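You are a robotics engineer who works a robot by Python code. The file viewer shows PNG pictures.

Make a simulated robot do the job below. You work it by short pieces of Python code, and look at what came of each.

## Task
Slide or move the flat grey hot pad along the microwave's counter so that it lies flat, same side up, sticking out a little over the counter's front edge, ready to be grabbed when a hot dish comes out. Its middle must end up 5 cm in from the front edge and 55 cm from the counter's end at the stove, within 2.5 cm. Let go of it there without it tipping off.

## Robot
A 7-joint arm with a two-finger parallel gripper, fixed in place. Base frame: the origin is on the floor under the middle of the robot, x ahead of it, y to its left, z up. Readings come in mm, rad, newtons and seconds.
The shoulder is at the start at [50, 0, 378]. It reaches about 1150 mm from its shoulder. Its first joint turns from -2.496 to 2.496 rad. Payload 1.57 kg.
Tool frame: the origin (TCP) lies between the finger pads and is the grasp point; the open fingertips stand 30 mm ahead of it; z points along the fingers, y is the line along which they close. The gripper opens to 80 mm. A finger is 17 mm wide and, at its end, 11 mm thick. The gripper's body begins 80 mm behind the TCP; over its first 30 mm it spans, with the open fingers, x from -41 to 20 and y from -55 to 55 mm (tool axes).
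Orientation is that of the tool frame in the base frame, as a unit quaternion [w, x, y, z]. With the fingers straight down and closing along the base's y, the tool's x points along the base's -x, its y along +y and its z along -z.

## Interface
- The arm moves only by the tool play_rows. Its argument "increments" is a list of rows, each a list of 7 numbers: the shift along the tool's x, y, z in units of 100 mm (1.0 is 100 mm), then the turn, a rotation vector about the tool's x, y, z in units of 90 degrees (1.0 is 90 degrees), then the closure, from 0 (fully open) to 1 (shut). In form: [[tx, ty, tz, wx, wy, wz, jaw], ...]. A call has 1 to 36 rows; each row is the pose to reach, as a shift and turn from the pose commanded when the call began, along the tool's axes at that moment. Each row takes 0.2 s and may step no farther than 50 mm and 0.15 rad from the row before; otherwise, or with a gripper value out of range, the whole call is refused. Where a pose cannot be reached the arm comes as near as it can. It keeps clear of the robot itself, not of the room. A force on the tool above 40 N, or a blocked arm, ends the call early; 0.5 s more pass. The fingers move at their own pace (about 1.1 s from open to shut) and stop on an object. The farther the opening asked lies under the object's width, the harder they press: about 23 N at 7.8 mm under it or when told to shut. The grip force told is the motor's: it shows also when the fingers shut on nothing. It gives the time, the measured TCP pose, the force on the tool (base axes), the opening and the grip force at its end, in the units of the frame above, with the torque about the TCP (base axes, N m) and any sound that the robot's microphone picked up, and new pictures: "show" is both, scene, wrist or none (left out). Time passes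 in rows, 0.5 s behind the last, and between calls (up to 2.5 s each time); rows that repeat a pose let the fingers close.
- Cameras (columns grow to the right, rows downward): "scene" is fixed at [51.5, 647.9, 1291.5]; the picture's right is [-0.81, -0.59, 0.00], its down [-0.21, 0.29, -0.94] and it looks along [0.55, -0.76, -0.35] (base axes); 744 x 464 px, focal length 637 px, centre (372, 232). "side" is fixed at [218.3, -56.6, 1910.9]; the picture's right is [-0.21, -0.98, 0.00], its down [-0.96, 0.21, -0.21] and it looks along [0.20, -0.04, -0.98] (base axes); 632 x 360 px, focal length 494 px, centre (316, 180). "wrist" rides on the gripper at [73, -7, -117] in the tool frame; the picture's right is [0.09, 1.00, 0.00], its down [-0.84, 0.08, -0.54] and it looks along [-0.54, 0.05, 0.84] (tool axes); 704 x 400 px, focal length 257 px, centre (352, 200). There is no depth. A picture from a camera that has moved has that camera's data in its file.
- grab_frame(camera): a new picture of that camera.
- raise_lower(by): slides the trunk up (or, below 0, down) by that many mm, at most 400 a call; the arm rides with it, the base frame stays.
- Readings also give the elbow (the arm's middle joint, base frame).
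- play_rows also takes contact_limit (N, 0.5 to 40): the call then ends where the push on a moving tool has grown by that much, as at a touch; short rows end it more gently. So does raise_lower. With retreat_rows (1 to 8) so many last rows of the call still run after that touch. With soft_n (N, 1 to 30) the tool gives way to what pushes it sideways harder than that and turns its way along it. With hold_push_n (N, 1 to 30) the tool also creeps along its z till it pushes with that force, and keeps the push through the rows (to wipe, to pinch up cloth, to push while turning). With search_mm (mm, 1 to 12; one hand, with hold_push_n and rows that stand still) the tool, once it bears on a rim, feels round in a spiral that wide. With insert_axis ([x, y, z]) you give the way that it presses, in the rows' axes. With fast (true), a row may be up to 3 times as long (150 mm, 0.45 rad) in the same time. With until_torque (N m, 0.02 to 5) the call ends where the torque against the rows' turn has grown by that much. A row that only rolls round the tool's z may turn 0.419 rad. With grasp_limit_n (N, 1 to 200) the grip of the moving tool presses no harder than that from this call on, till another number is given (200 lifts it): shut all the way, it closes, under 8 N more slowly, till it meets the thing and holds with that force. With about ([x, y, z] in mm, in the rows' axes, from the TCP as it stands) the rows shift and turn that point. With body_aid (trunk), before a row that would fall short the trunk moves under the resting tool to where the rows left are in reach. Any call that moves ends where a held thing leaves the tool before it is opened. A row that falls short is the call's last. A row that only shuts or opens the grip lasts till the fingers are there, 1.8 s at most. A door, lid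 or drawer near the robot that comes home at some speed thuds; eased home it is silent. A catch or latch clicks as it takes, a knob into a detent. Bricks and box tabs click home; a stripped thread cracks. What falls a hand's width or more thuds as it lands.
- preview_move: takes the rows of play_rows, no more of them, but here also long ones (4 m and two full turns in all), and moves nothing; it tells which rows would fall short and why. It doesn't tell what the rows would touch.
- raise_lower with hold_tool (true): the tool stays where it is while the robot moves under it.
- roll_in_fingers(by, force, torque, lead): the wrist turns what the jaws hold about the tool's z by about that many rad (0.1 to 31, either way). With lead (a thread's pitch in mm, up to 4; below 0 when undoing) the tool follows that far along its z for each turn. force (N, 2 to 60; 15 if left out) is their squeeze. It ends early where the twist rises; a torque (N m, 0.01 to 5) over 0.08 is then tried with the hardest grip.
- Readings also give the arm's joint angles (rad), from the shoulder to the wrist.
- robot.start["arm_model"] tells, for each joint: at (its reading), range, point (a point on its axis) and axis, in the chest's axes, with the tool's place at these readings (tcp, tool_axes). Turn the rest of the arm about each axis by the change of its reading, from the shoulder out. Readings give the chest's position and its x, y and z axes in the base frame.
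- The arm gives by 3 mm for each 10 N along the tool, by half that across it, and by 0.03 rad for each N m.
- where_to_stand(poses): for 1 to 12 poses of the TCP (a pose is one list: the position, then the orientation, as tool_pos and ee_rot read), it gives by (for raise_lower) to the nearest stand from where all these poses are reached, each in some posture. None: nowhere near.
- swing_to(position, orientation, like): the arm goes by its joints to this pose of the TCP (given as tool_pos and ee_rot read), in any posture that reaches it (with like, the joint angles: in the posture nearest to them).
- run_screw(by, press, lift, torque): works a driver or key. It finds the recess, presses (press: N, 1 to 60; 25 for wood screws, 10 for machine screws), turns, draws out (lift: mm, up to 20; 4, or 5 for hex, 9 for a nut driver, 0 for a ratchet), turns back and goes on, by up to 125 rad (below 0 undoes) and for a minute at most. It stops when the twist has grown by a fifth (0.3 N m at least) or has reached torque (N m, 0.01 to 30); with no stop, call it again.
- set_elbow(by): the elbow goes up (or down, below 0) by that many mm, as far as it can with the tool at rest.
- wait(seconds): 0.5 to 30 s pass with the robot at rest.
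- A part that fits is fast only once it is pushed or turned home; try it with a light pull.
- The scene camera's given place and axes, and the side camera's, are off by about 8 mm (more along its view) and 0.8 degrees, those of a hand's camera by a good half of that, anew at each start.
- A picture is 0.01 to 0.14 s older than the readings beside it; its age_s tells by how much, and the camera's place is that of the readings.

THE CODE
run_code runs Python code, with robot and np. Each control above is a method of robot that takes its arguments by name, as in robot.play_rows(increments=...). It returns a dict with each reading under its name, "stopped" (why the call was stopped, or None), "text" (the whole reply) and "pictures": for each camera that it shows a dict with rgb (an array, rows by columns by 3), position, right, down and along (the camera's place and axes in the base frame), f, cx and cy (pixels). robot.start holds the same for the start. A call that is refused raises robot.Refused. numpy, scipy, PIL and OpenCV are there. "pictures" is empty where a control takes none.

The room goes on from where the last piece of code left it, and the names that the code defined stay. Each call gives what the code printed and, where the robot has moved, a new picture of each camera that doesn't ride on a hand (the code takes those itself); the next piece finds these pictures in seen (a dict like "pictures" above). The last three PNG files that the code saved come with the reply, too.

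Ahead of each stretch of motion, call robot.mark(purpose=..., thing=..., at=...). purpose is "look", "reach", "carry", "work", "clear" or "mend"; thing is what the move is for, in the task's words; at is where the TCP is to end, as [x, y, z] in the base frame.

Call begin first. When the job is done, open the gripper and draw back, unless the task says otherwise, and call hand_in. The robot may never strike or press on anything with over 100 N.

Request:
begin()

```text
The code runs in /workdir/runs/start0.
time: 0.0
tool_pos: [396.3, -24.3, 738.4]
ee_rot: [0.001, 0.0, 1.0, -0.001]
ft_force: [0.8, -0.5, 0.4]
torque: [-0.04, 0.01, -0.02]
width: 79.9
finger_force: 0.2
joint angles: [0.134, -0.014, -0.033, 0.326, 0.07, 0.627, -0.117]
elbow: [158.5, 6.2, 994.3]
trunk travel left (down, up): [-98.0, 112.0]
chest position: [0.5, -0.3, 462.5]
chest axes: [[1.0, 0.0, -0.0005], [0.0, 1.0, -0.0009], [0.0005, 0.0009, 1.0]]
at 0 s; pictures: scene, side
```

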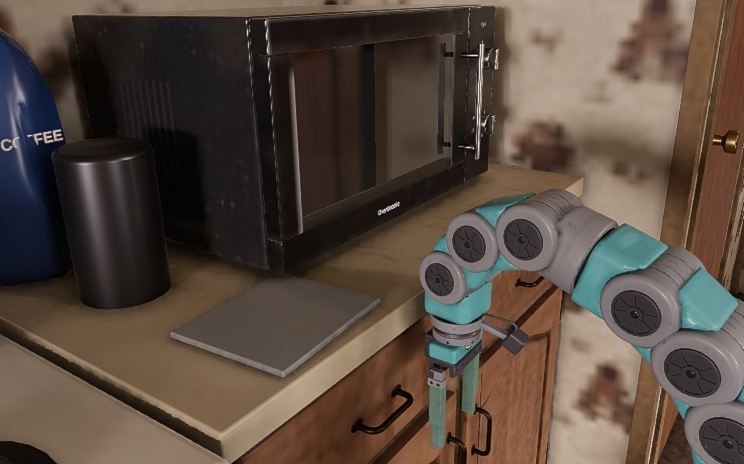

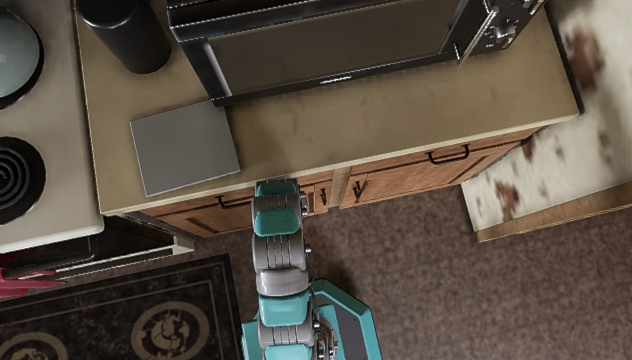

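```python
from PIL import Image
import json
S=robot.start
print(S.keys())
print(S['arm_model'])
for k,p in S['pictures'].items():
    print(k,{a:b for a,b in p.items() if a!='rgb'})
    im=Image.fromarray(p['rgb']); im.resize((im.width*3,im.height*3),Image.LANCZOS).save(k+'0.png')
w=robot.grab_frame(camera='wrist')
print(w['text'])
p=w['pictures']['wrist'];Image.fromarray(p['rgb']).resize((1408,800),Image.LANCZOS).save('wrist0.png')
print({a:b for a,b in p.items() if a!='rgb'})
```

```text
dict_keys(['stopped', 'text', 'time', 'tool_pos', 'ee_rot', 'ft_force', 'torque', 'width', 'finger_force', 'joint angles', 'elbow', 'trunk travel left (down, up)', 'chest position', 'chest axes', 'pictures', 'arm_model'])
{'at': [0.13526, -0.01484, -0.03334, 0.32673, 0.06981, 0.62622, -0.11694], 'range': [[-2.46091, 2.46091], [-0.41888, 0.64577], [-0.62832, 0.62832], [-0.29671, 0.64577], [-2.86234, 2.86234], [-0.68068, 0.68068], [-3.00197, 3.00197]], 'point': [[49.8, -0.4, -84.7], [46.6, -0.1, 144.2], [40.5, 3.0, 287.9], [157.5, 2.7, 530.2], [225.6, -5.3, 552.1], [395.2, -25.2, 490.4], [395.2, -25.1, 430.4]], 'axis': [[0.0005, 0.0009, -1.0], [0.4044, 2.9726, 0.003], [1.9798, -0.2694, 0.0891], [0.5497, 3.9534, -0.2617], [0.9463, -0.1115, 0.3033], [0.3501, 2.9795, 0.003], [0.0005, 0.0009, -1.0]], 'slides': [False, False, False, False, False, False, False], 'tcp': [395.3, -25.0, 275.4], 'tool_axes': [[-1.0, 0.0, -0.0005], [0.0, 1.0, 0.0009], [0.0005, 0.0009, -1.0]]}
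scene {'position': array([  51.5,  647.9, 1291.5]), 'right': array([-0.811 , -0.5851,  0.    ]), 'down': array([-0.2068,  0.2867, -0.9354]), 'along': array([ 0.5473, -0.7586, -0.3535]), 'f': 637.4, 'cx': 372.0, 'cy': 232.0, 'age_s': 0.078}
wrist {'position': array([322.9, -30.1, 854.9]), 'right': array([-9.240e-02,  9.958e-01,  1.000e-04]), 'down': array([0.8377, 0.0777, 0.5406]), 'along': array([ 0.5382,  0.05  , -0.8413]), 'f': 257.0, 'cx': 352.0, 'cy': 200.0, 'age_s': 0.097}
side {'position': array([ 218.3,  -56.6, 1910.9]), 'right': array([-0.2136, -0.9769,  0.    ]), 'down': array([-0.9552,  0.2089, -0.2095]), 'along': array([ 0.2047, -0.0448, -0.9778]), 'f': 494.5, 'cx': 316.0, 'cy': 180.0, 'age_s': 0.093}
taken
{'position': array([322.9, -30.1, 854.9]), 'right': array([-9.240e-02,  9.958e-01,  1.000e-04]), 'down': array([0.8377, 0.0777, 0.5406]), 'along': array([ 0.5382,  0.05  , -0.8413]), 'f': 257.0, 'cx': 352.0, 'cy': 200.0, 'age_s': 0.097}
at 0 s; pictures: side0.png, wrist0.png
```

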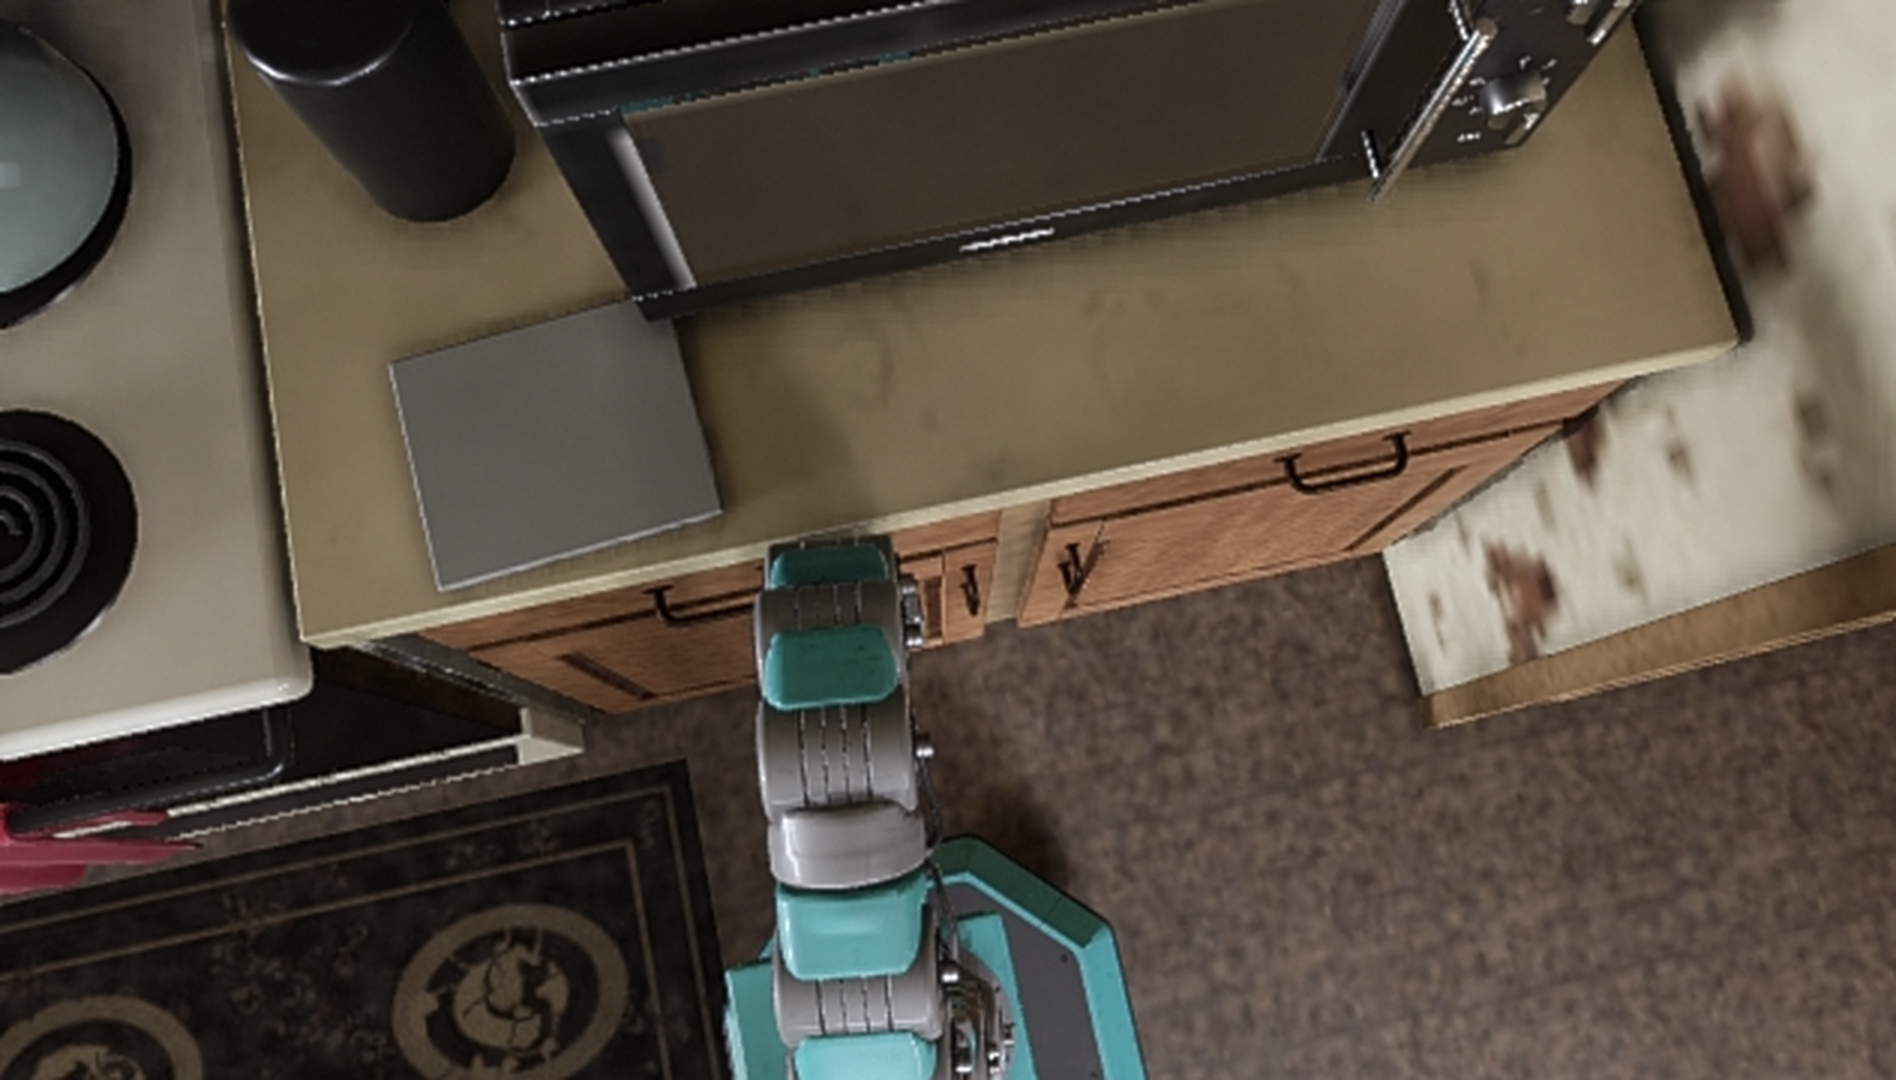

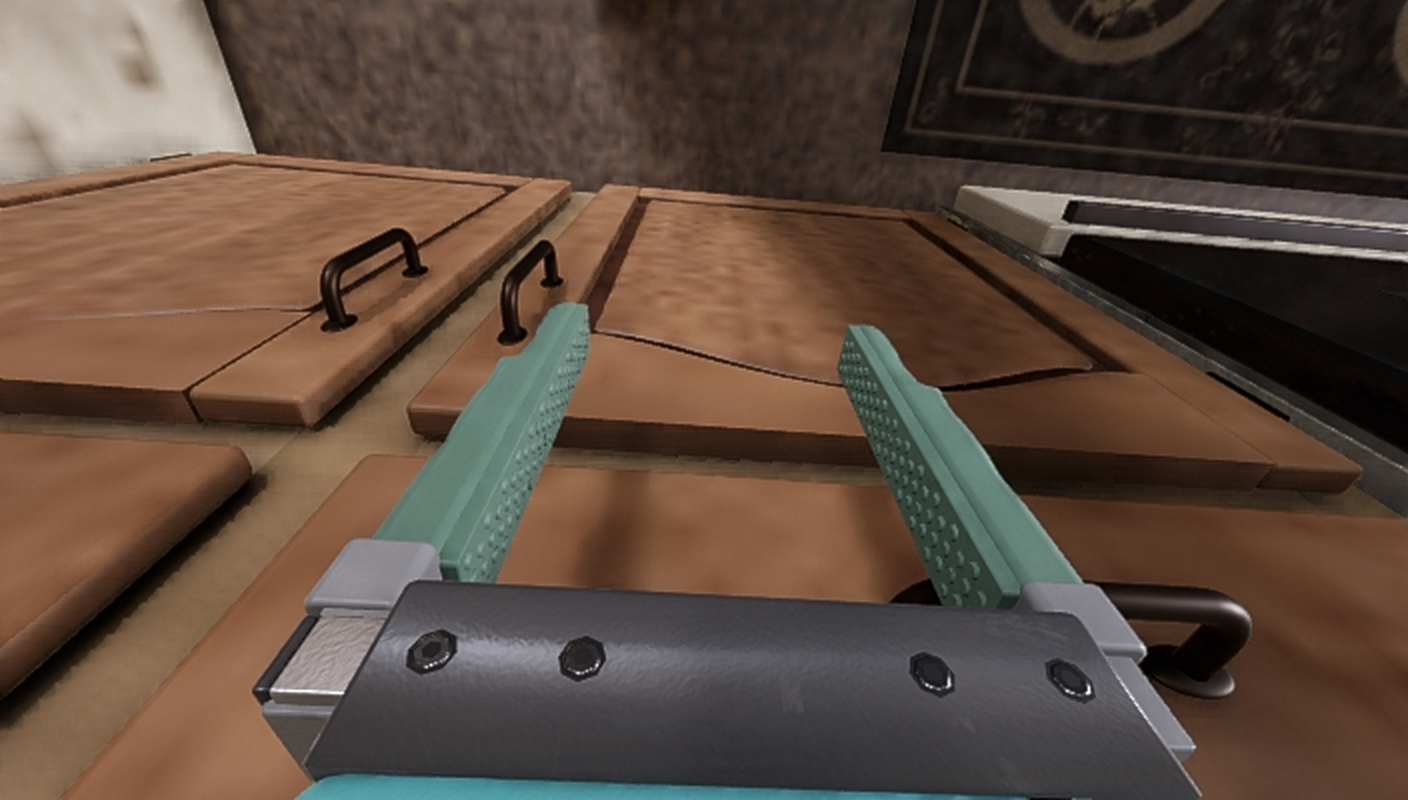

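View /workdir/runs/start0/scene0.png

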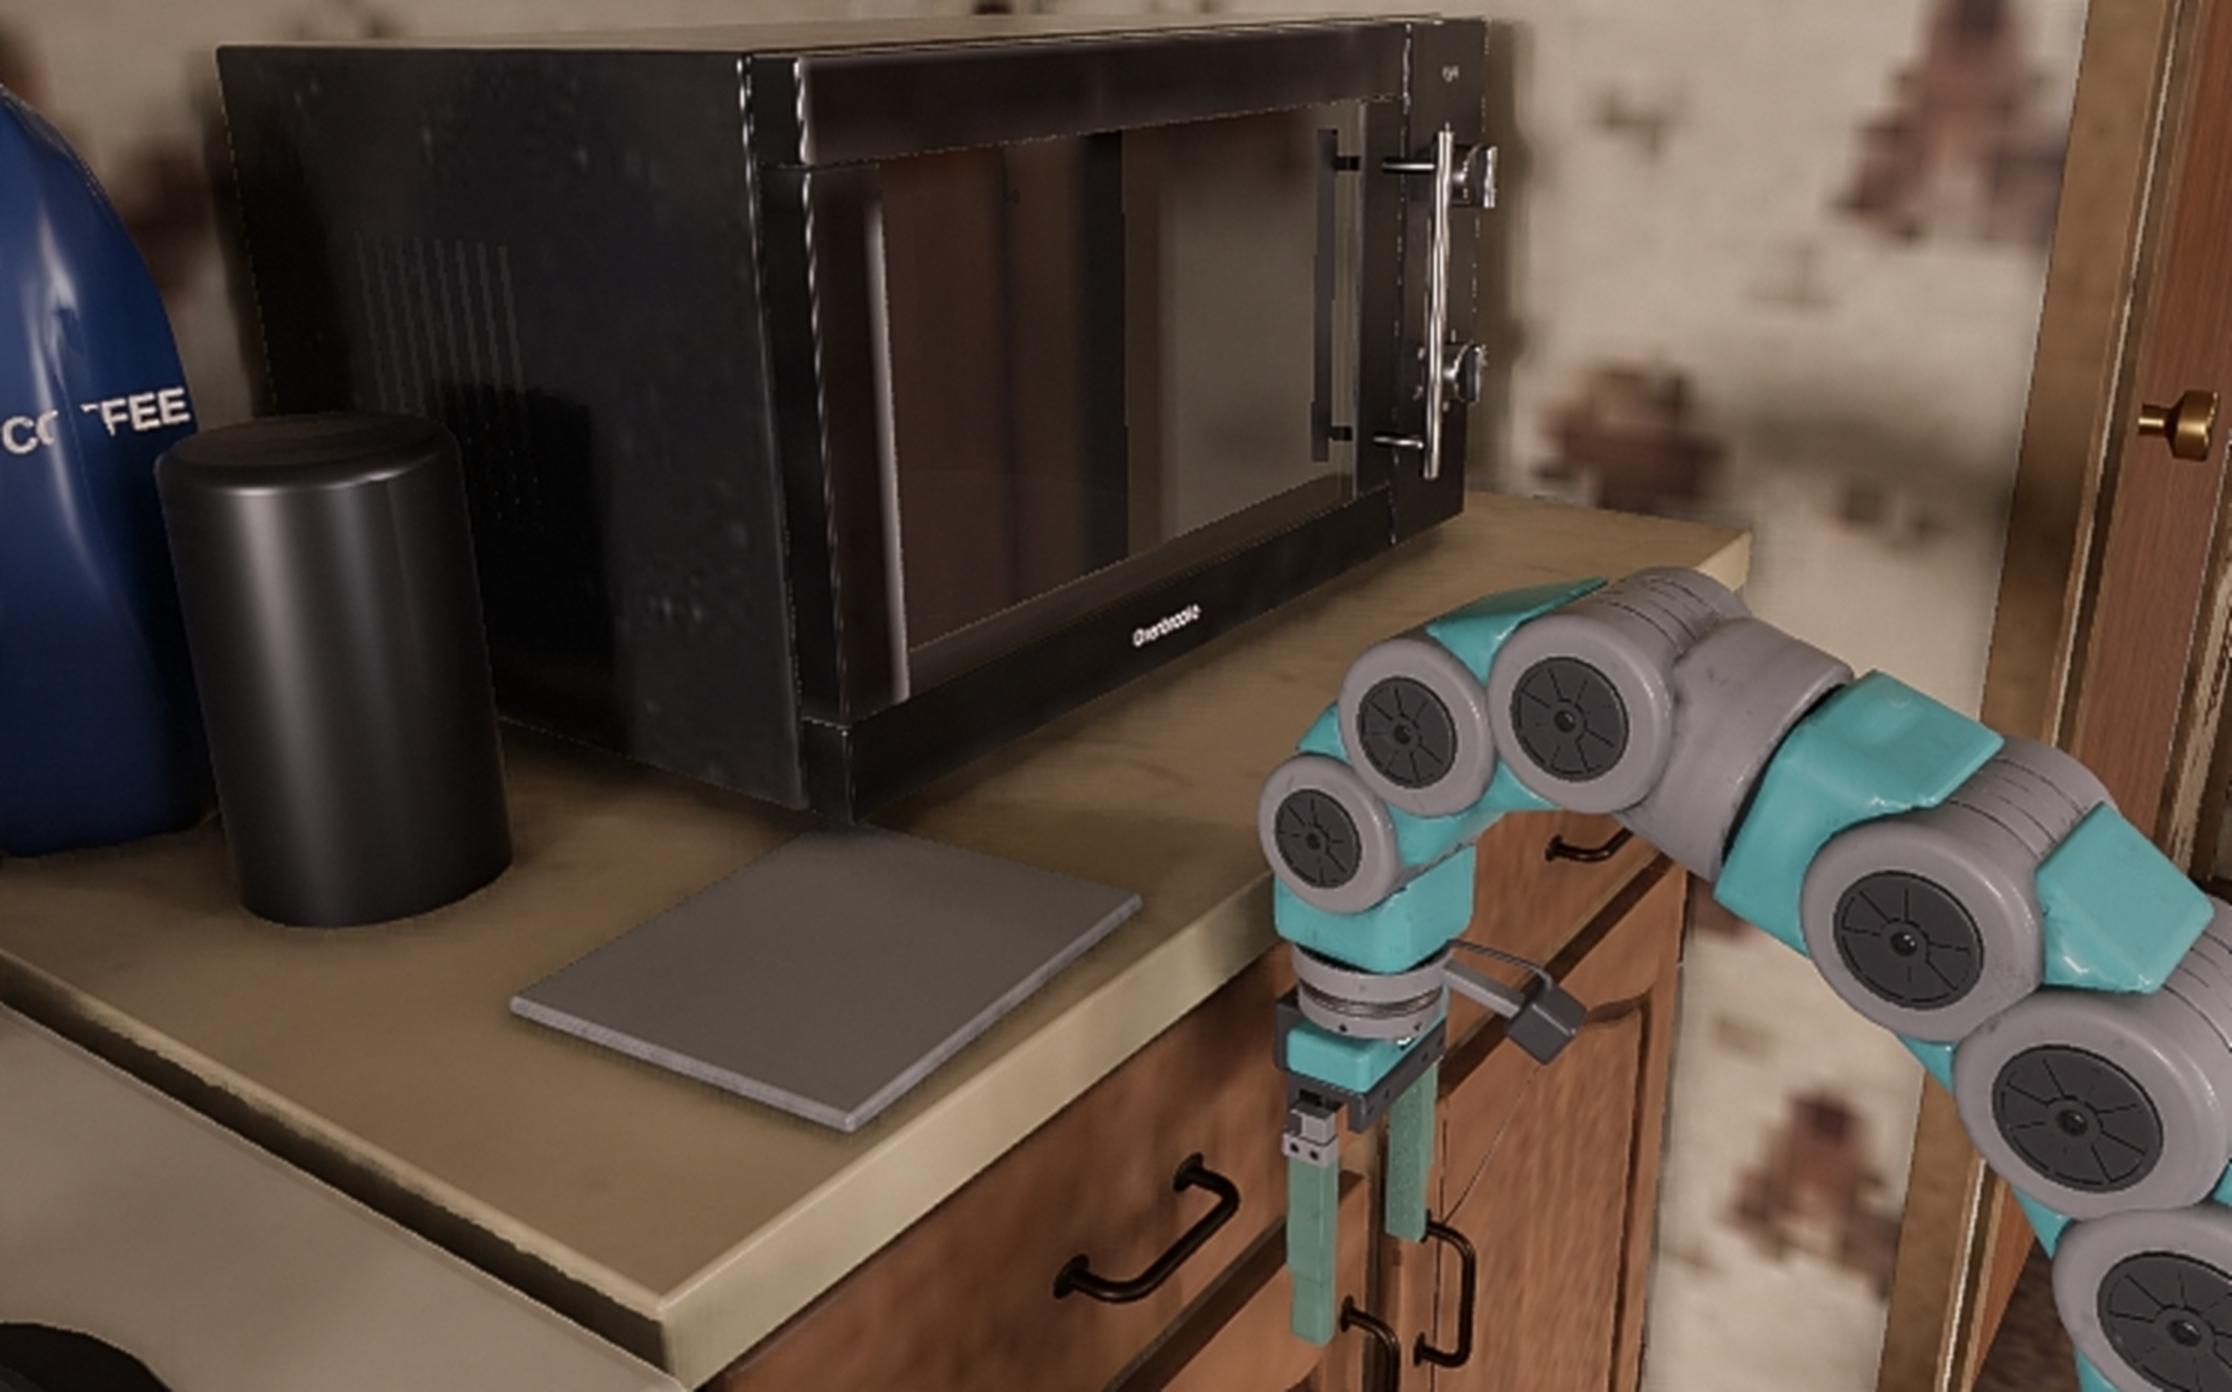

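```python
P0=S['pictures']
def ray(c,u,v):
    d=c['along']+c['right']*(u-c['cx'])/c['f']+c['down']*(v-c['cy'])/c['f']
    return np.array(c['position'],float),d/np.linalg.norm(d)
def tri(obs):
    A=np.zeros((3,3));b=np.zeros(3)
    for c,u,v in obs:
        o,d=ray(c,u,v);M=np.eye(3)-np.outer(d,d);A+=M;b+=M@o
    p=np.linalg.solve(A,b)
    return p,[np.linalg.norm(np.cross(p-ray(c,u,v)[0],ray(c,u,v)[1])) for c,u,v in obs]
def onz(c,u,v,z):
    o,d=ray(c,u,v);return o+d*(z-o[2])/d[2]
def proj(c,p):
    q=np.array(p)-c['position'];z=q@c['along']
    return np.array([c['cx']+c['f']*(q@c['right'])/z,c['cy']+c['f']*(q@c['down'])/z])
np.set_printoptions(precision=3,suppress=True)
pts={'cstove':((665,1303),(303,637)),'cfar':((1748,533),(1738,342)),'padFL':((850,1117),(441,589)),'padBL':((512,997),(391,364)),'padFR':((1140,895),(721,511)),
'mwBL':((853,822),(650,321)),'mwBR':((1463,512),(1522,147)),'mwTL':((800,62),(513,82)),'logo':((1166,625),(1007,240)),'hbot':((1431,477),(1376,198)),'htop':((1446,130),(1484,28)),'drawerL':((1070,1277),(655,592))}
for k,(a,b) in pts.items():
    a=np.array(a)/3;b=np.array(b)/3
    print(k,*tri([(P0['scene'],*a),(P0['side'],*b)]))
for s in (-1,1):
    print(proj(P0['scene'],[396.3,-24.3+s*45,708.4])*3, proj(P0['wrist'],[396.3,-24.3+s*45,708.4])*2)
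```

```text
cstove [451.827 337.881 909.664] [np.float64(4.51798260659768), np.float64(4.517982606597623)]
cfar [ 449.472 -673.526  921.119] [np.float64(3.653547762654302), np.float64(3.6535477626543376)]
padFL [463.637 239.737 919.384] [np.float64(2.8264330979503525), np.float64(2.826433097950589)]
padBL [631.997 252.047 916.397] [np.float64(2.153099219181404), np.float64(2.153099219181335)]
padFR [476.446  44.618 922.014] [np.float64(2.0472618510595004), np.float64(2.04726185105953)]
mwBL [620.994  67.959 926.384] [np.float64(1.4833284098874004), np.float64(1.4833284098872945)]
mwBR [ 618.22  -562.268  933.999] [np.float64(2.6663053831300245), np.float64(2.666305383129962)]
mwTL [ 621.547   70.952 1257.87 ] [np.float64(1.2370680139145456), np.float64(1.2370680139144092)]
logo [ 617.652 -185.277  952.907] [np.float64(0.6150869734466441), np.float64(0.615086973446722)]
hbot [ 578.648 -426.041  993.327] [np.float64(1.769379369076845), np.float64(1.7693793690766584)]
htop [ 578.691 -422.368 1203.99 ] [np.float64(3.485760758753354), np.float64(3.485760758753192)]
drawerL [460.157 120.354 779.223] [np.float64(3.553335606600837), np.float64(3.553335606600764)]
[1401.13  1242.848] [557.492 333.649]
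[1307.833 1342.403] [840.169 357.201]
at 0 s; pictures: none, as the robot has not moved
```

```python
from scipy.spatial.transform import Rotation as R
def q2R(q): return R.from_quat([q[1],q[2],q[3],q[0]])
def R2q(r):
    q=r.as_quat();return [float(q[3]),float(q[0]),float(q[1]),float(q[2])]
Rdown=q2R([0,0,1,0])
def ori(tilt=0,yaw=0):
    # tilt>0: fingers point forward (+x)
    return R.from_euler('z',yaw,degrees=True)*R.from_euler('y',-tilt,degrees=True)*Rdown
print(ori(20).as_matrix())
for t in (0,10,20,30,40):
    poses=[[*p,*R2q(ori(t,y))] for p,y in (([554,148,990],4),([554,148,945],4),([505,40,945],0),([500,-212,945],0),([490,-212,1000],0),([400,40,980],0))]
    r=robot.where_to_stand(poses=poses)
    print(t,r['text'])
def crop(c,box,s,name):
    im=Image.fromarray(c['rgb']).crop(box);im=im.resize((im.width*s,im.height*s),Image.BICUBIC)
    a=(np.array(im)/255.)**0.7*255
    Image.fromarray(a.astype('uint8')).save(name)
crop(P0['scene'],(160,230,400,390),6,'a.png')
crop(P0['side'],(85,80,265,230),7,'b.png')
```

```text
[[-0.94   0.     0.342]
 [ 0.     1.     0.   ]
 [-0.342  0.    -0.94 ]]
0 by: None
10 by: None
20 by: None
30 by: 100.0
40 by: 100.0
at 0 s; pictures: scene, side, a.png, b.png
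```

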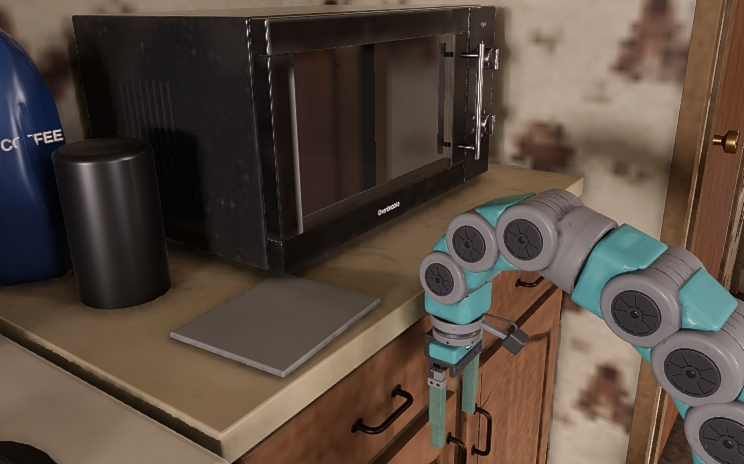

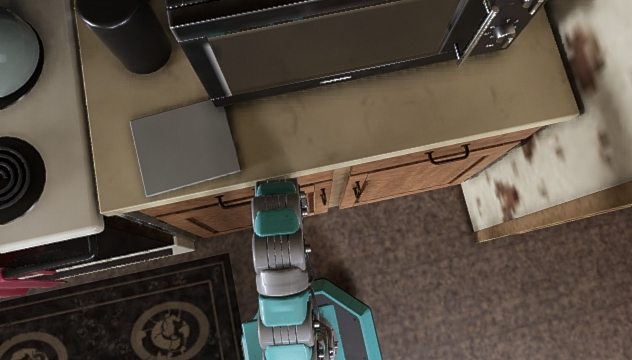

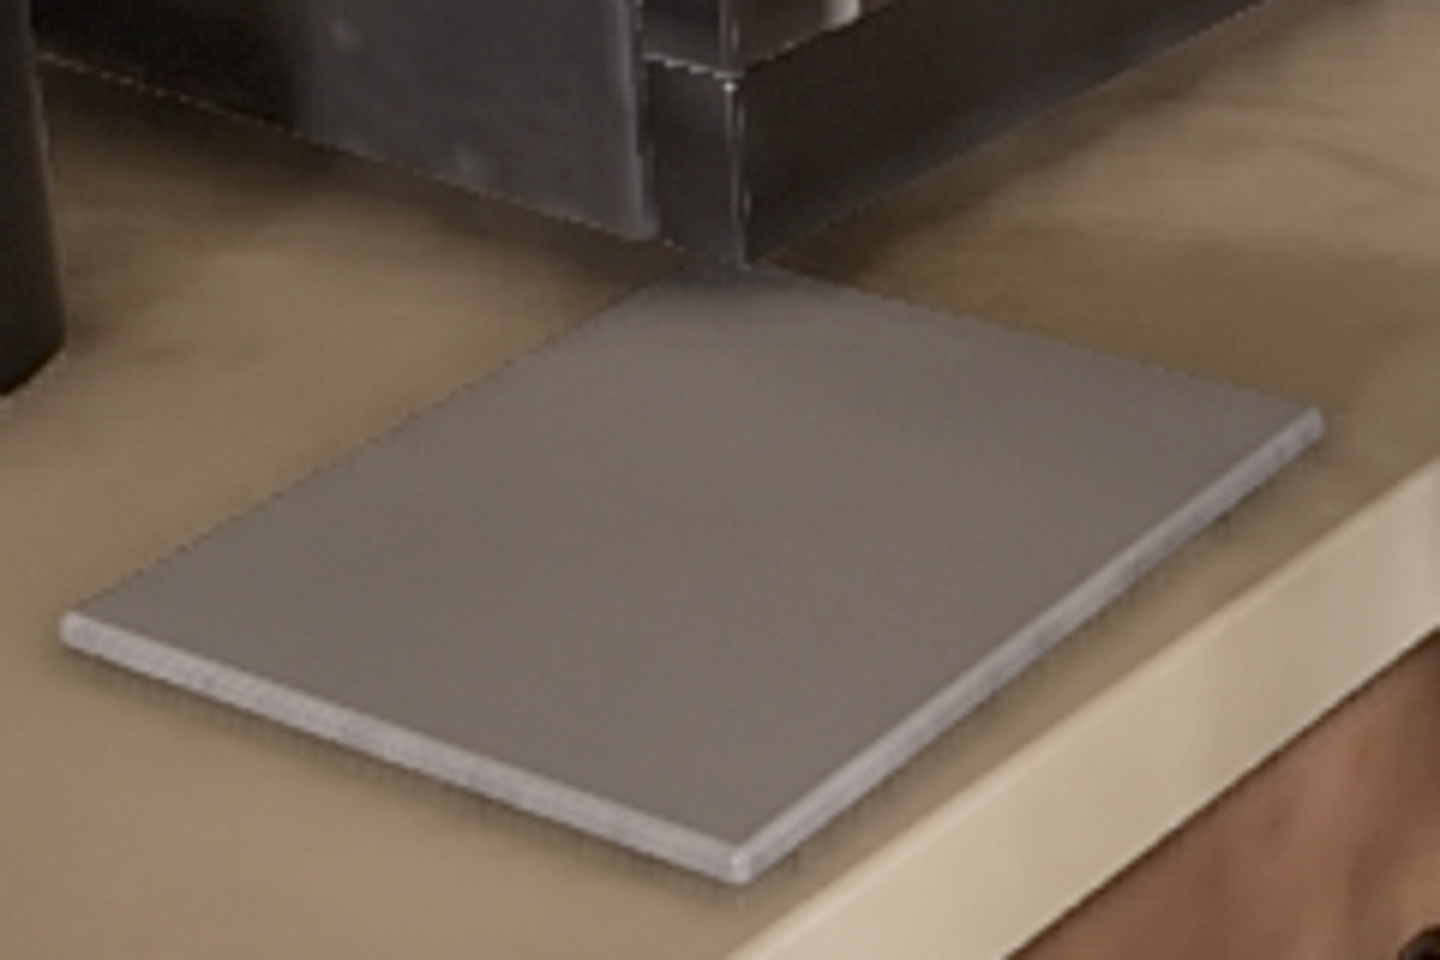

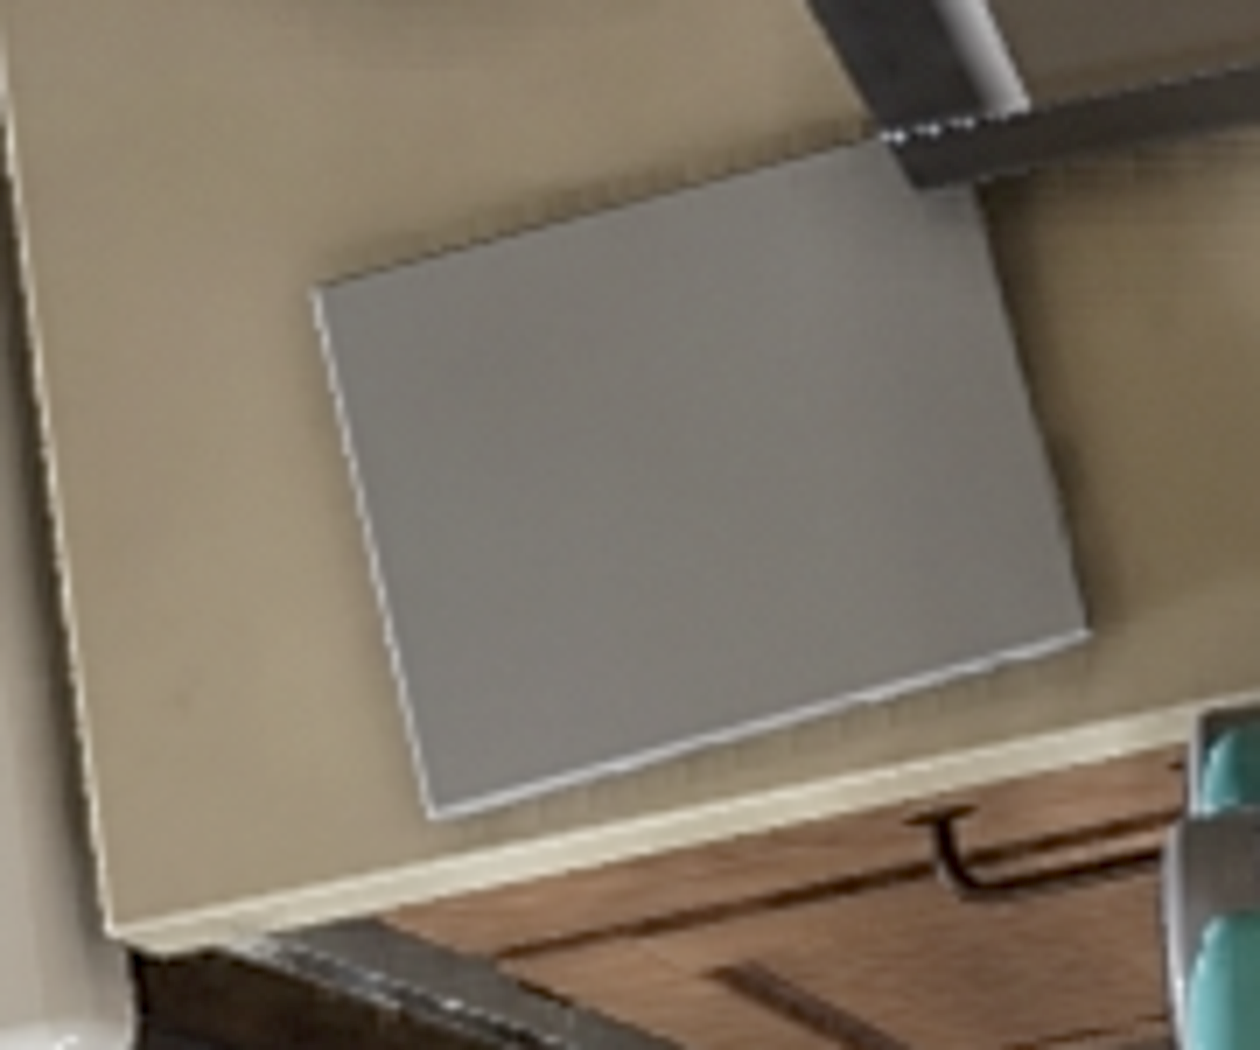

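```python
from scipy.optimize import least_squares
AM=S['arm_model']
def fk(q,trunk=0):
    T=np.eye(4);pts=[]
    for i in range(7):
        ax=np.array(AM['axis'][i]);p=np.array(AM['point'][i])
        pts.append((T@np.r_[p,1])[:3])
        Rr=R.from_rotvec(ax*(q[i]-AM['at'][i])).as_matrix()
        M=np.eye(4);M[:3,:3]=Rr;M[:3,3]=p-Rr@p
        T=T@M
    off=np.array(S['chest position'])+[0,0,trunk]
    return (T@np.r_[AM['tcp'],1])[:3]+off,R.from_matrix(T[:3,:3]@np.array(AM['tool_axes']).T),np.array(pts)+off
lo,hi=np.array(AM['range']).T
def ik(p,Ro,trunk,q0=None):
    def f(q):
        a,b,_=fk(q,trunk);return np.r_[a-p,300*(b*Ro.inv()).as_rotvec(),0.3*(q-q0)]
    q0=np.array(AM['at']) if q0 is None else q0
    s=least_squares(f,np.clip(q0,lo+1e-4,hi-1e-4),bounds=(lo,hi));return s.x,np.linalg.norm(s.fun[:6])
for tr in (0,100):
  for t in (30,35,40,45,55):
    print(tr,t)
    for p in ([540,148,985],[540,148,948],[485,0,948],[485,-212,948],[450,-212,1010]):
        q,e=ik(np.array(p),ori(t),tr);print('   ',p,q,round(e,1))

# bundle adjustment
def adj(c,x):
    Rr=R.from_rotvec(np.radians(x[3:6]));d=dict(c);d['position']=c['position']+x[:3]
    for k in('right','down','along'):d[k]=Rr.apply(c[k])
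    return d
obs={k:{'scene':np.array(a)/3,'side':np.array(b)/3} for k,(a,b) in pts.items()}
obs['padFL']={'scene':np.array([160+740/6,230+850/6]),'side':np.array([85+433/7,80+815/7])}
obs['padBL']={'scene':np.array([160+64/6,230+615/6]),'side':np.array([85+314/7,80+290/7])}
obs['padFR']={'scene':np.array([160+1320/6,230+408/6]),'side':np.array([85+1088/7,80+630/7])}
obs['drawerL']['wrist']=np.array([1188,672])/2
obs['d1top']={'scene':np.array([1350,1312])/3,'wrist':np.array([512,337])/2}
obs['d2top']={'scene':np.array([1432,1234])/3,'wrist':np.array([338,323])/2,'side':np.array([1074,546])/3}
obs['d2bot']={'scene':np.array([1424,1353])/3,'wrist':np.array([414,272])/2}
names=list(obs)
X0=np.array([tri([(P0[c],*uv) for c,uv in obs[n].items()])[0] for n in names])
def unpack(x):
    return {'scene':adj(P0['scene'],x[:6]),'side':adj(P0['side'],x[6:12]),'wrist':adj(P0['wrist'],x[12:18])},dict(zip(names,x[18:].reshape(-1,3)))
def res(x):
    C,X=unpack(x);r=[x[:3]/6,x[3:6]/.5,x[6:9]/6,x[9:12]/.5,x[12:15]/3.5,x[15:18]/.3]
    for n in names:
        for c,uv in obs[n].items(): r.append((proj(C[c],X[n])-uv)/.8)
    r.append([(X['cstove'][2]-X['cfar'][2]),X['padFL'][2]-X['padBL'][2],X['padFL'][2]-X['padFR'][2],X['mwBL'][2]-X['mwBR'][2]])
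    r.append((X['hbot']-X['htop'])[:2]);r.append((X['d2top']-X['d2bot'])[:2]);r.append([X['d1top'][2]-X['d2top'][2]])
    r.append((proj(C['scene'],[396.3,-69.8,708.4])-np.array([1407,1234])/3)/1)
    r.append((proj(C['scene'],[396.3,21.2,708.4])-np.array([1313,1336])/3)/1)
    return np.concatenate(r)
s=least_squares(res,np.r_[np.zeros(18),X0.ravel()],loss='soft_l1')
C,X=unpack(s.x);print(s.x[:18].reshape(3,6),s.cost)
for n in names:print(n,X[n])
```

```text
0 30
    [540, 148, 985] [-0.418  0.044 -0.009  0.081 -0.234  0.681  0.24 ] 62.0
    [540, 148, 948] [-0.418  0.052 -0.007  0.089 -0.23   0.681  0.251] 38.8
    [485, 0, 948] [ 0.032 -0.01  -0.008  0.142  0.033  0.681 -0.005] 15.1
    [485, -212, 948] [ 0.742  0.032 -0.015  0.116  0.443  0.681 -0.41 ] 35.7
    [450, -212, 1010] [ 0.817 -0.001 -0.007  0.124  0.496  0.681 -0.429] 69.4
0 35
    [540, 148, 985] [-0.429  0.049 -0.014  0.068 -0.263  0.681  0.231] 44.0
    [540, 148, 948] [-0.434  0.057 -0.011  0.076 -0.264  0.681  0.244] 20.7
    [485, 0, 948] [ 0.1   -0.015 -0.025  0.142  0.109  0.668 -0.01 ] 0.0
    [485, -212, 948] [ 0.793  0.037 -0.018  0.104  0.524  0.681 -0.396] 17.9
    [450, -212, 1010] [ 0.901  0.004 -0.015  0.113  0.614  0.681 -0.413] 51.5
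0 40
    [540, 148, 985] [-0.43   0.055 -0.021  0.053 -0.281  0.681  0.224] 26.3
    [540, 148, 948] [-0.439  0.063 -0.017  0.061 -0.287  0.681  0.237] 2.9
    [485, 0, 948] [ 0.104 -0.036 -0.026  0.18   0.114  0.611 -0.022] 0.0
    [485, -212, 948] [ 0.814  0.044 -0.011  0.091  0.572  0.681 -0.382] 0.3
    [450, -212, 1010] [ 0.972  0.011 -0.02   0.1    0.72   0.681 -0.391] 33.7
0 45
    [540, 148, 985] [-0.42   0.062 -0.032  0.038 -0.289  0.681  0.218] 9.0
    [540, 148, 948] [-0.051  0.025 -0.145  0.097  0.159  0.625  0.304] 0.0
    [485, 0, 948] [ 0.106 -0.055 -0.027  0.213  0.118  0.556 -0.033] 0.0
    [485, -212, 948] [ 0.302  0.007  0.159  0.123 -0.019  0.63  -0.445] 0.0
    [450, -212, 1010] [ 0.998  0.019 -0.014  0.085  0.777  0.681 -0.367] 16.1
0 55
    [540, 148, 985] [-0.026  0.001 -0.161  0.113  0.162  0.569  0.303] 0.0
    [540, 148, 948] [-0.019 -0.022 -0.185  0.18   0.214  0.501  0.288] 0.0
    [485, 0, 948] [ 0.103 -0.085 -0.025  0.271  0.124  0.451 -0.055] 0.0
    [485, -212, 948] [ 0.282 -0.034  0.207  0.192 -0.054  0.521 -0.47 ] 0.0
    [450, -212, 1010] [ 0.288 -0.027  0.185  0.11  -0.014  0.624 -0.45 ] 0.0
100 30
    [540, 148, 985] [-0.405  0.068 -0.009  0.1   -0.208  0.681  0.271] 0.3
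    [540, 148, 948] [-0.062  0.039 -0.147  0.157  0.211  0.617  0.29 ] 0.0
    [485, 0, 948] [ 0.103 -0.032 -0.038  0.261  0.121  0.557 -0.046] 0.0
    [485, -212, 948] [ 0.329  0.02   0.139  0.187 -0.077  0.613 -0.455] 0.0
    [450, -212, 1010] [ 0.725  0.016  0.009  0.151  0.366  0.681 -0.486] 5.7
100 35
    [540, 148, 985] [-0.059  0.033 -0.145  0.135  0.193  0.625  0.296] 0.0
    [540, 148, 948] [-0.052  0.018 -0.166  0.191  0.231  0.563  0.277] 0.0
    [485, 0, 948] [ 0.101 -0.047 -0.037  0.286  0.123  0.509 -0.055] 0.0
    [485, -212, 948] [ 0.322  0.003  0.162  0.215 -0.089  0.566 -0.459] 0.0
    [450, -212, 1010] [ 0.331 -0.007  0.151  0.157 -0.076  0.652 -0.465] 0.0
100 40
    [540, 148, 985] [-0.045  0.01  -0.165  0.172  0.216  0.567  0.285] 0.0
    [540, 148, 948] [-0.047 -0.    -0.184  0.222  0.249  0.511  0.267] 0.0
    [485, 0, 948] [ 0.098 -0.06  -0.035  0.311  0.125  0.461 -0.065] 0.0
    [485, -212, 948] [ 0.319 -0.013  0.187  0.24  -0.102  0.52  -0.466] 0.0
    [450, -212, 1010] [ 0.322 -0.027  0.175  0.188 -0.091  0.603 -0.466] 0.0
100 45
    [540, 148, 985] [-0.038 -0.009 -0.183  0.205  0.237  0.513  0.275] 0.0
    [540, 148, 948] [-0.047 -0.016 -0.202  0.249  0.268  0.461  0.258] 0.0
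    [485, 0, 948] [ 0.094 -0.072 -0.032  0.334  0.126  0.412 -0.074] 0.0
    [485, -212, 948] [ 0.317 -0.027  0.213  0.264 -0.116  0.475 -0.476] 0.0
    [450, -212, 1010] [ 0.317 -0.044  0.199  0.215 -0.105  0.556 -0.47 ] 0.0
100 55
    [540, 148, 985] [-0.035 -0.039 -0.22   0.261  0.277  0.41   0.26 ] 0.0
    [540, 148, 948] [-0.053 -0.04  -0.238  0.299  0.307  0.362  0.245] 0.0
    [485, 0, 948] [ 0.082 -0.089 -0.022  0.379  0.125  0.312 -0.094] 0.0
    [485, -212, 948] [ 0.316 -0.051  0.274  0.307 -0.154  0.387 -0.503] 0.0
    [450, -212, 1010] [ 0.314 -0.074  0.253  0.264 -0.137  0.465 -0.486] 0.0
[[-2.248 -1.676 -4.441  0.35  -0.594 -0.113]
 [-0.332 -1.765  0.291 -0.065  0.239  0.786]
 [-1.932 -2.239  5.726  0.124  0.167 -0.352]] 9.966672334639947
cstove [444.306 339.654 910.813]
cfar [ 453.338 -680.442  910.799]
padFL [457.974 241.958 919.903]
padBL [622.984 255.956 919.789]
padFR [473.288  46.076 919.858]
mwBL [615.295  71.491 927.08 ]
mwBR [ 620.593 -563.638  927.269]
mwTL [ 615.358   73.048 1256.665]
logo [ 615.396 -182.799  950.595]
hbot [ 578.789 -424.638  989.02 ]
htop [ 578.907 -424.165 1198.906]
drawerL [456.69  122.168 776.876]
d1top [ 458.682 -130.917  591.774]
d2top [ 458.114 -227.474  591.469]
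d2bot [ 458.308 -227.439  501.024]
at 0 s; pictures: none, as the robot has not moved
```

```python
from scipy.interpolate import PchipInterpolator, CubicSpline
cmd={'p':np.array(S['tool_pos'],float),'R':q2R(S['ee_rot'])}
def rows_for(poses,jaw=0):
    out=[]
    for p,Ro in poses:
        out.append([*map(float,cmd['R'].inv().apply(np.array(p)-cmd['p'])/100),*map(float,(cmd['R'].inv()*Ro).as_rotvec()/(np.pi/2)),jaw])
    return out
def path(W,n,ease=0.6):
    W=np.array(W,float);d=np.r_[0,np.cumsum(np.linalg.norm(np.diff(W[:,:3],axis=0),axis=1))]
    f=PchipInterpolator(d,W);t=np.arange(1,n+1)/n;t=(1-ease)*t+ease*(3*t**2-2*t**3)
    return [(w[:3],ori(w[3],w[4])) for w in f(t*d[-1])]
W=[[396.3,-24.3,738.4,0,0],[378,5,820,17,1],[378,55,915,37,2.5],[410,95,968,47,3.5],[470,127,976,50,4.3],[538,150,964,50,4.3]]
PA=path(W,17)
q=None
for p,Ro in PA:
    q,e=ik(p,Ro,0,q)
    print(p,'tip',p+Ro.apply([-8.5,0,30]),'body',p+Ro.apply([-41,0,-80]),q,round(e,1))
print(robot.preview_move(increments=rows_for(PA))['text'])
PB=path([[538,150,945,50,4.3],[505,135,945,50,2.5],[490,90,945,50,0],[488,-211,945,50,0]],12)
print(robot.preview_move(increments=rows_for(PA+[([538,150,945],ori(50,4.3))]+PB+[([480,-211,975],ori(50)),([390,-200,1000],ori(50))]))['text'])
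```

```text
[392.656 -20.919 749.741] tip [402.38  -20.898 720.115] body [430.336 -20.837 831.357] [ 0.13  -0.026 -0.034  0.327  0.077  0.624 -0.112] 0.0
[387.83  -15.928 765.221] tip [399.201 -15.869 736.188] body [420.871 -15.755 848.823] [ 0.124 -0.042 -0.035  0.328  0.084  0.62  -0.107] 0.0
[382.693  -9.238 784.202] tip [396.038  -9.114 756.021] body [409.893  -8.986 869.882] [ 0.116 -0.06  -0.036  0.327  0.095  0.616 -0.099] 0.0
[378.804  -0.798 806.033] tip [394.344  -0.578 779.001] body [399.111  -0.511 893.603] [ 0.107 -0.077 -0.039  0.324  0.11   0.611 -0.088] 0.0
[378.      9.437 830.15 ] tip [395.862   9.793 804.595] body [390.503   9.686 919.17 ] [ 0.095 -0.093 -0.044  0.317  0.128  0.606 -0.073] 0.0
[378.     21.934 856.458] tip [398.275  22.478 832.775] body [381.729  22.034 946.275] [ 0.081 -0.107 -0.051  0.308  0.15   0.599 -0.053] 0.0
[378.    36.34 883.68] tip [400.561  37.115 862.17 ] body [372.626  36.155 973.413] [ 0.066 -0.12  -0.062  0.298  0.175  0.59  -0.03 ] 0.0
[378.     51.875 910.049] tip [402.493  52.907 890.781] body [364.136  51.29  998.866] [ 0.051 -0.13  -0.075  0.288  0.202  0.582 -0.004] 0.0
[383.356  68.479 936.82 ] tip [409.429  69.777 919.769] body [ 361.795   67.406 1024.083] [ 0.037 -0.132 -0.089  0.27   0.228  0.577  0.027] 0.0
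[399.562  85.842 960.975] tip [426.849  87.403 945.967] body [ 371.421   84.232 1046.336] [ 0.028 -0.122 -0.103  0.246  0.25   0.572  0.063] 0.0
[418.665 101.436 970.416] tip [446.548 103.229 956.577] body [ 386.961   99.398 1054.51 ] [ 0.019 -0.109 -0.117  0.23   0.267  0.565  0.094] 0.0
[444.171 115.489 974.534] tip [472.407 117.516 961.461] body [ 410.209  113.051 1057.73 ] [ 0.014 -0.089 -0.129  0.21   0.278  0.559  0.122] 0.0
[469.618 126.84  976.   ] tip [497.983 128.973 963.227] body [ 434.788  124.222 1058.831] [ 0.015 -0.066 -0.137  0.187  0.283  0.562  0.151] 0.0
[491.431 135.476 974.653] tip [519.796 137.608 961.881] body [ 456.6    132.857 1057.484] [ 0.018 -0.044 -0.144  0.164  0.283  0.569  0.179] 0.0
[510.595 142.153 971.405] tip [538.96  144.286 958.633] body [ 475.764  139.534 1054.236] [ 0.02  -0.025 -0.149  0.145  0.281  0.574  0.201] 0.0
[526.366 146.928 967.5  ] tip [554.731 149.061 954.728] body [ 491.535  144.309 1050.331] [ 0.023 -0.01  -0.153  0.13   0.278  0.578  0.217] 0.0
[538. 150. 964.] tip [566.365 152.133 951.228] body [ 503.169  147.381 1046.831] [ 0.026  0.002 -0.155  0.119  0.275  0.58   0.228] 0.0
every row is in reach
every row is in reach
at 0 s; pictures: scene, side
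```

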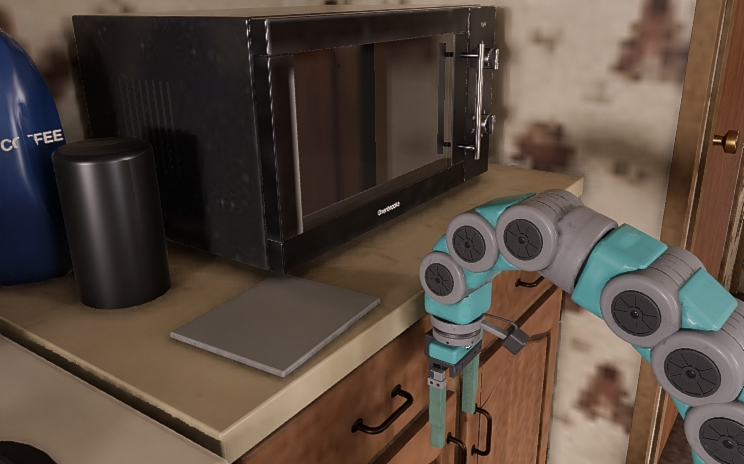

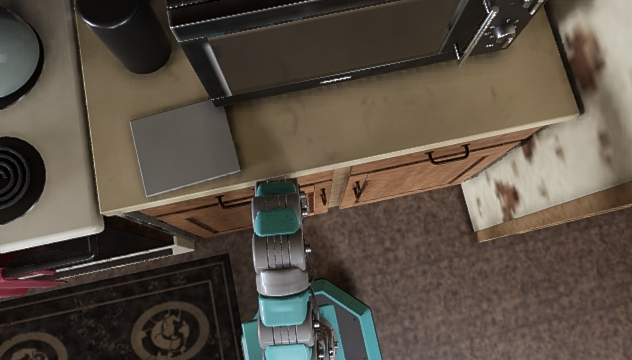

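```python
def play(poses,**kw):
    r=robot.play_rows(increments=rows_for(poses),**kw)
    if r['stopped'] is None and 'hold_push_n' not in kw:
        cmd['p']=np.array(poses[-1][0],float);cmd['R']=poses[-1][1]
    else:
        cmd['p']=np.array(r['tool_pos'],float);cmd['R']=q2R(r['ee_rot'])
    print(r['text'])
    if 'wrist' in r['pictures']:
        Image.fromarray(r['pictures']['wrist']['rgb']).resize((1408,800),Image.LANCZOS).save('w.png')
    return r
robot.mark(purpose='reach',thing='hot pad',at=[538,150,946])
r1=play(PA,show='wrist')
```

```text
time: 5.2
tool_pos: [540.0, 150.1, 963.8]
ee_rot: [0.421, -0.034, 0.906, 0.016]
ft_force: [0.3, 0.1, 0.7]
torque: [-0.04, 0.0, -0.01]
width: 79.9
finger_force: 0.0
joint angles: [-0.335, 0.021, -0.044, 0.195, -0.145, 0.485, 0.258]
elbow: [145.3, 58.5, 1010.5]
joints allow a turn about the tool's z of: [2.793, -3.316]
trunk travel left (down, up): [-98.0, 112.0]
chest position: [0.5, 0.0, 462.2]
chest axes: [[1.0, 0.0, -0.0005], [0.0, 1.0, -0.0015], [0.0005, 0.0015, 1.0]]
at 5 s; pictures: scene, side, w.png
```

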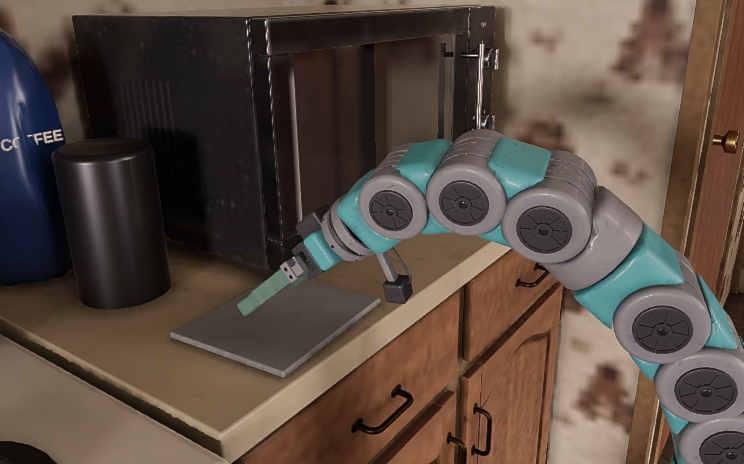

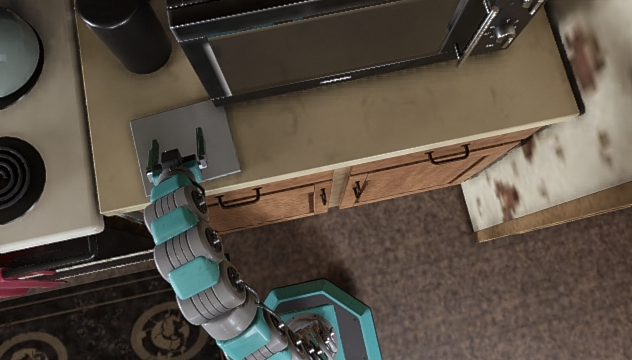

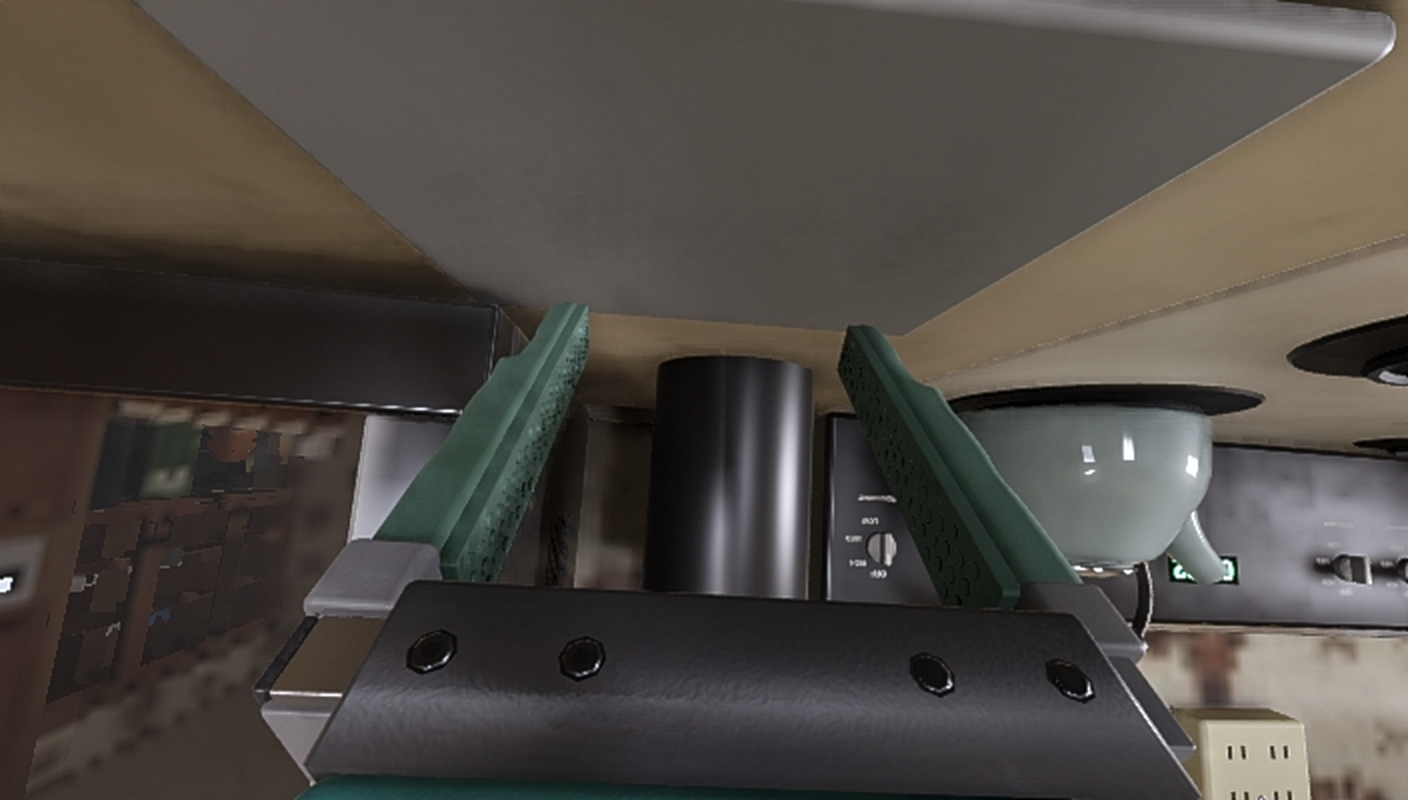

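```python
P1=dict(seen);P1['wrist']=r1['pictures']['wrist']
Ro=ori(50,4.3)
zs=[960,956,953,950.5]+list(np.arange(949,935,-1.2))
r2=play([(np.array([538,150,z]),Ro) for z in zs],contact_limit=3,show='wrist')
```

```text
time: 8.0
tool_pos: [537.6, 149.6, 943.9]
ee_rot: [0.421, -0.034, 0.906, 0.016]
ft_force: [0.2, -0.7, 0.7]
torque: [0.03, 0.0, 0.0]
width: 79.9
finger_force: 0.2
joint angles: [-0.335, 0.005, -0.045, 0.232, -0.14, 0.454, 0.271]
elbow: [137.7, 60.6, 1009.4]
joints allow a turn about the tool's z of: [2.967, -3.491]
trunk travel left (down, up): [-98.0, 112.0]
chest position: [0.5, 0.0, 462.2]
chest axes: [[1.0, 0.0, -0.0005], [0.0, 1.0, -0.0015], [0.0005, 0.0015, 1.0]]
stopped in row 11: the force on the tool changed by as much as was asked; the commanded pose now lies on the row's line, as far along as the tool got
at 8 s; pictures: scene, side, w.png
```

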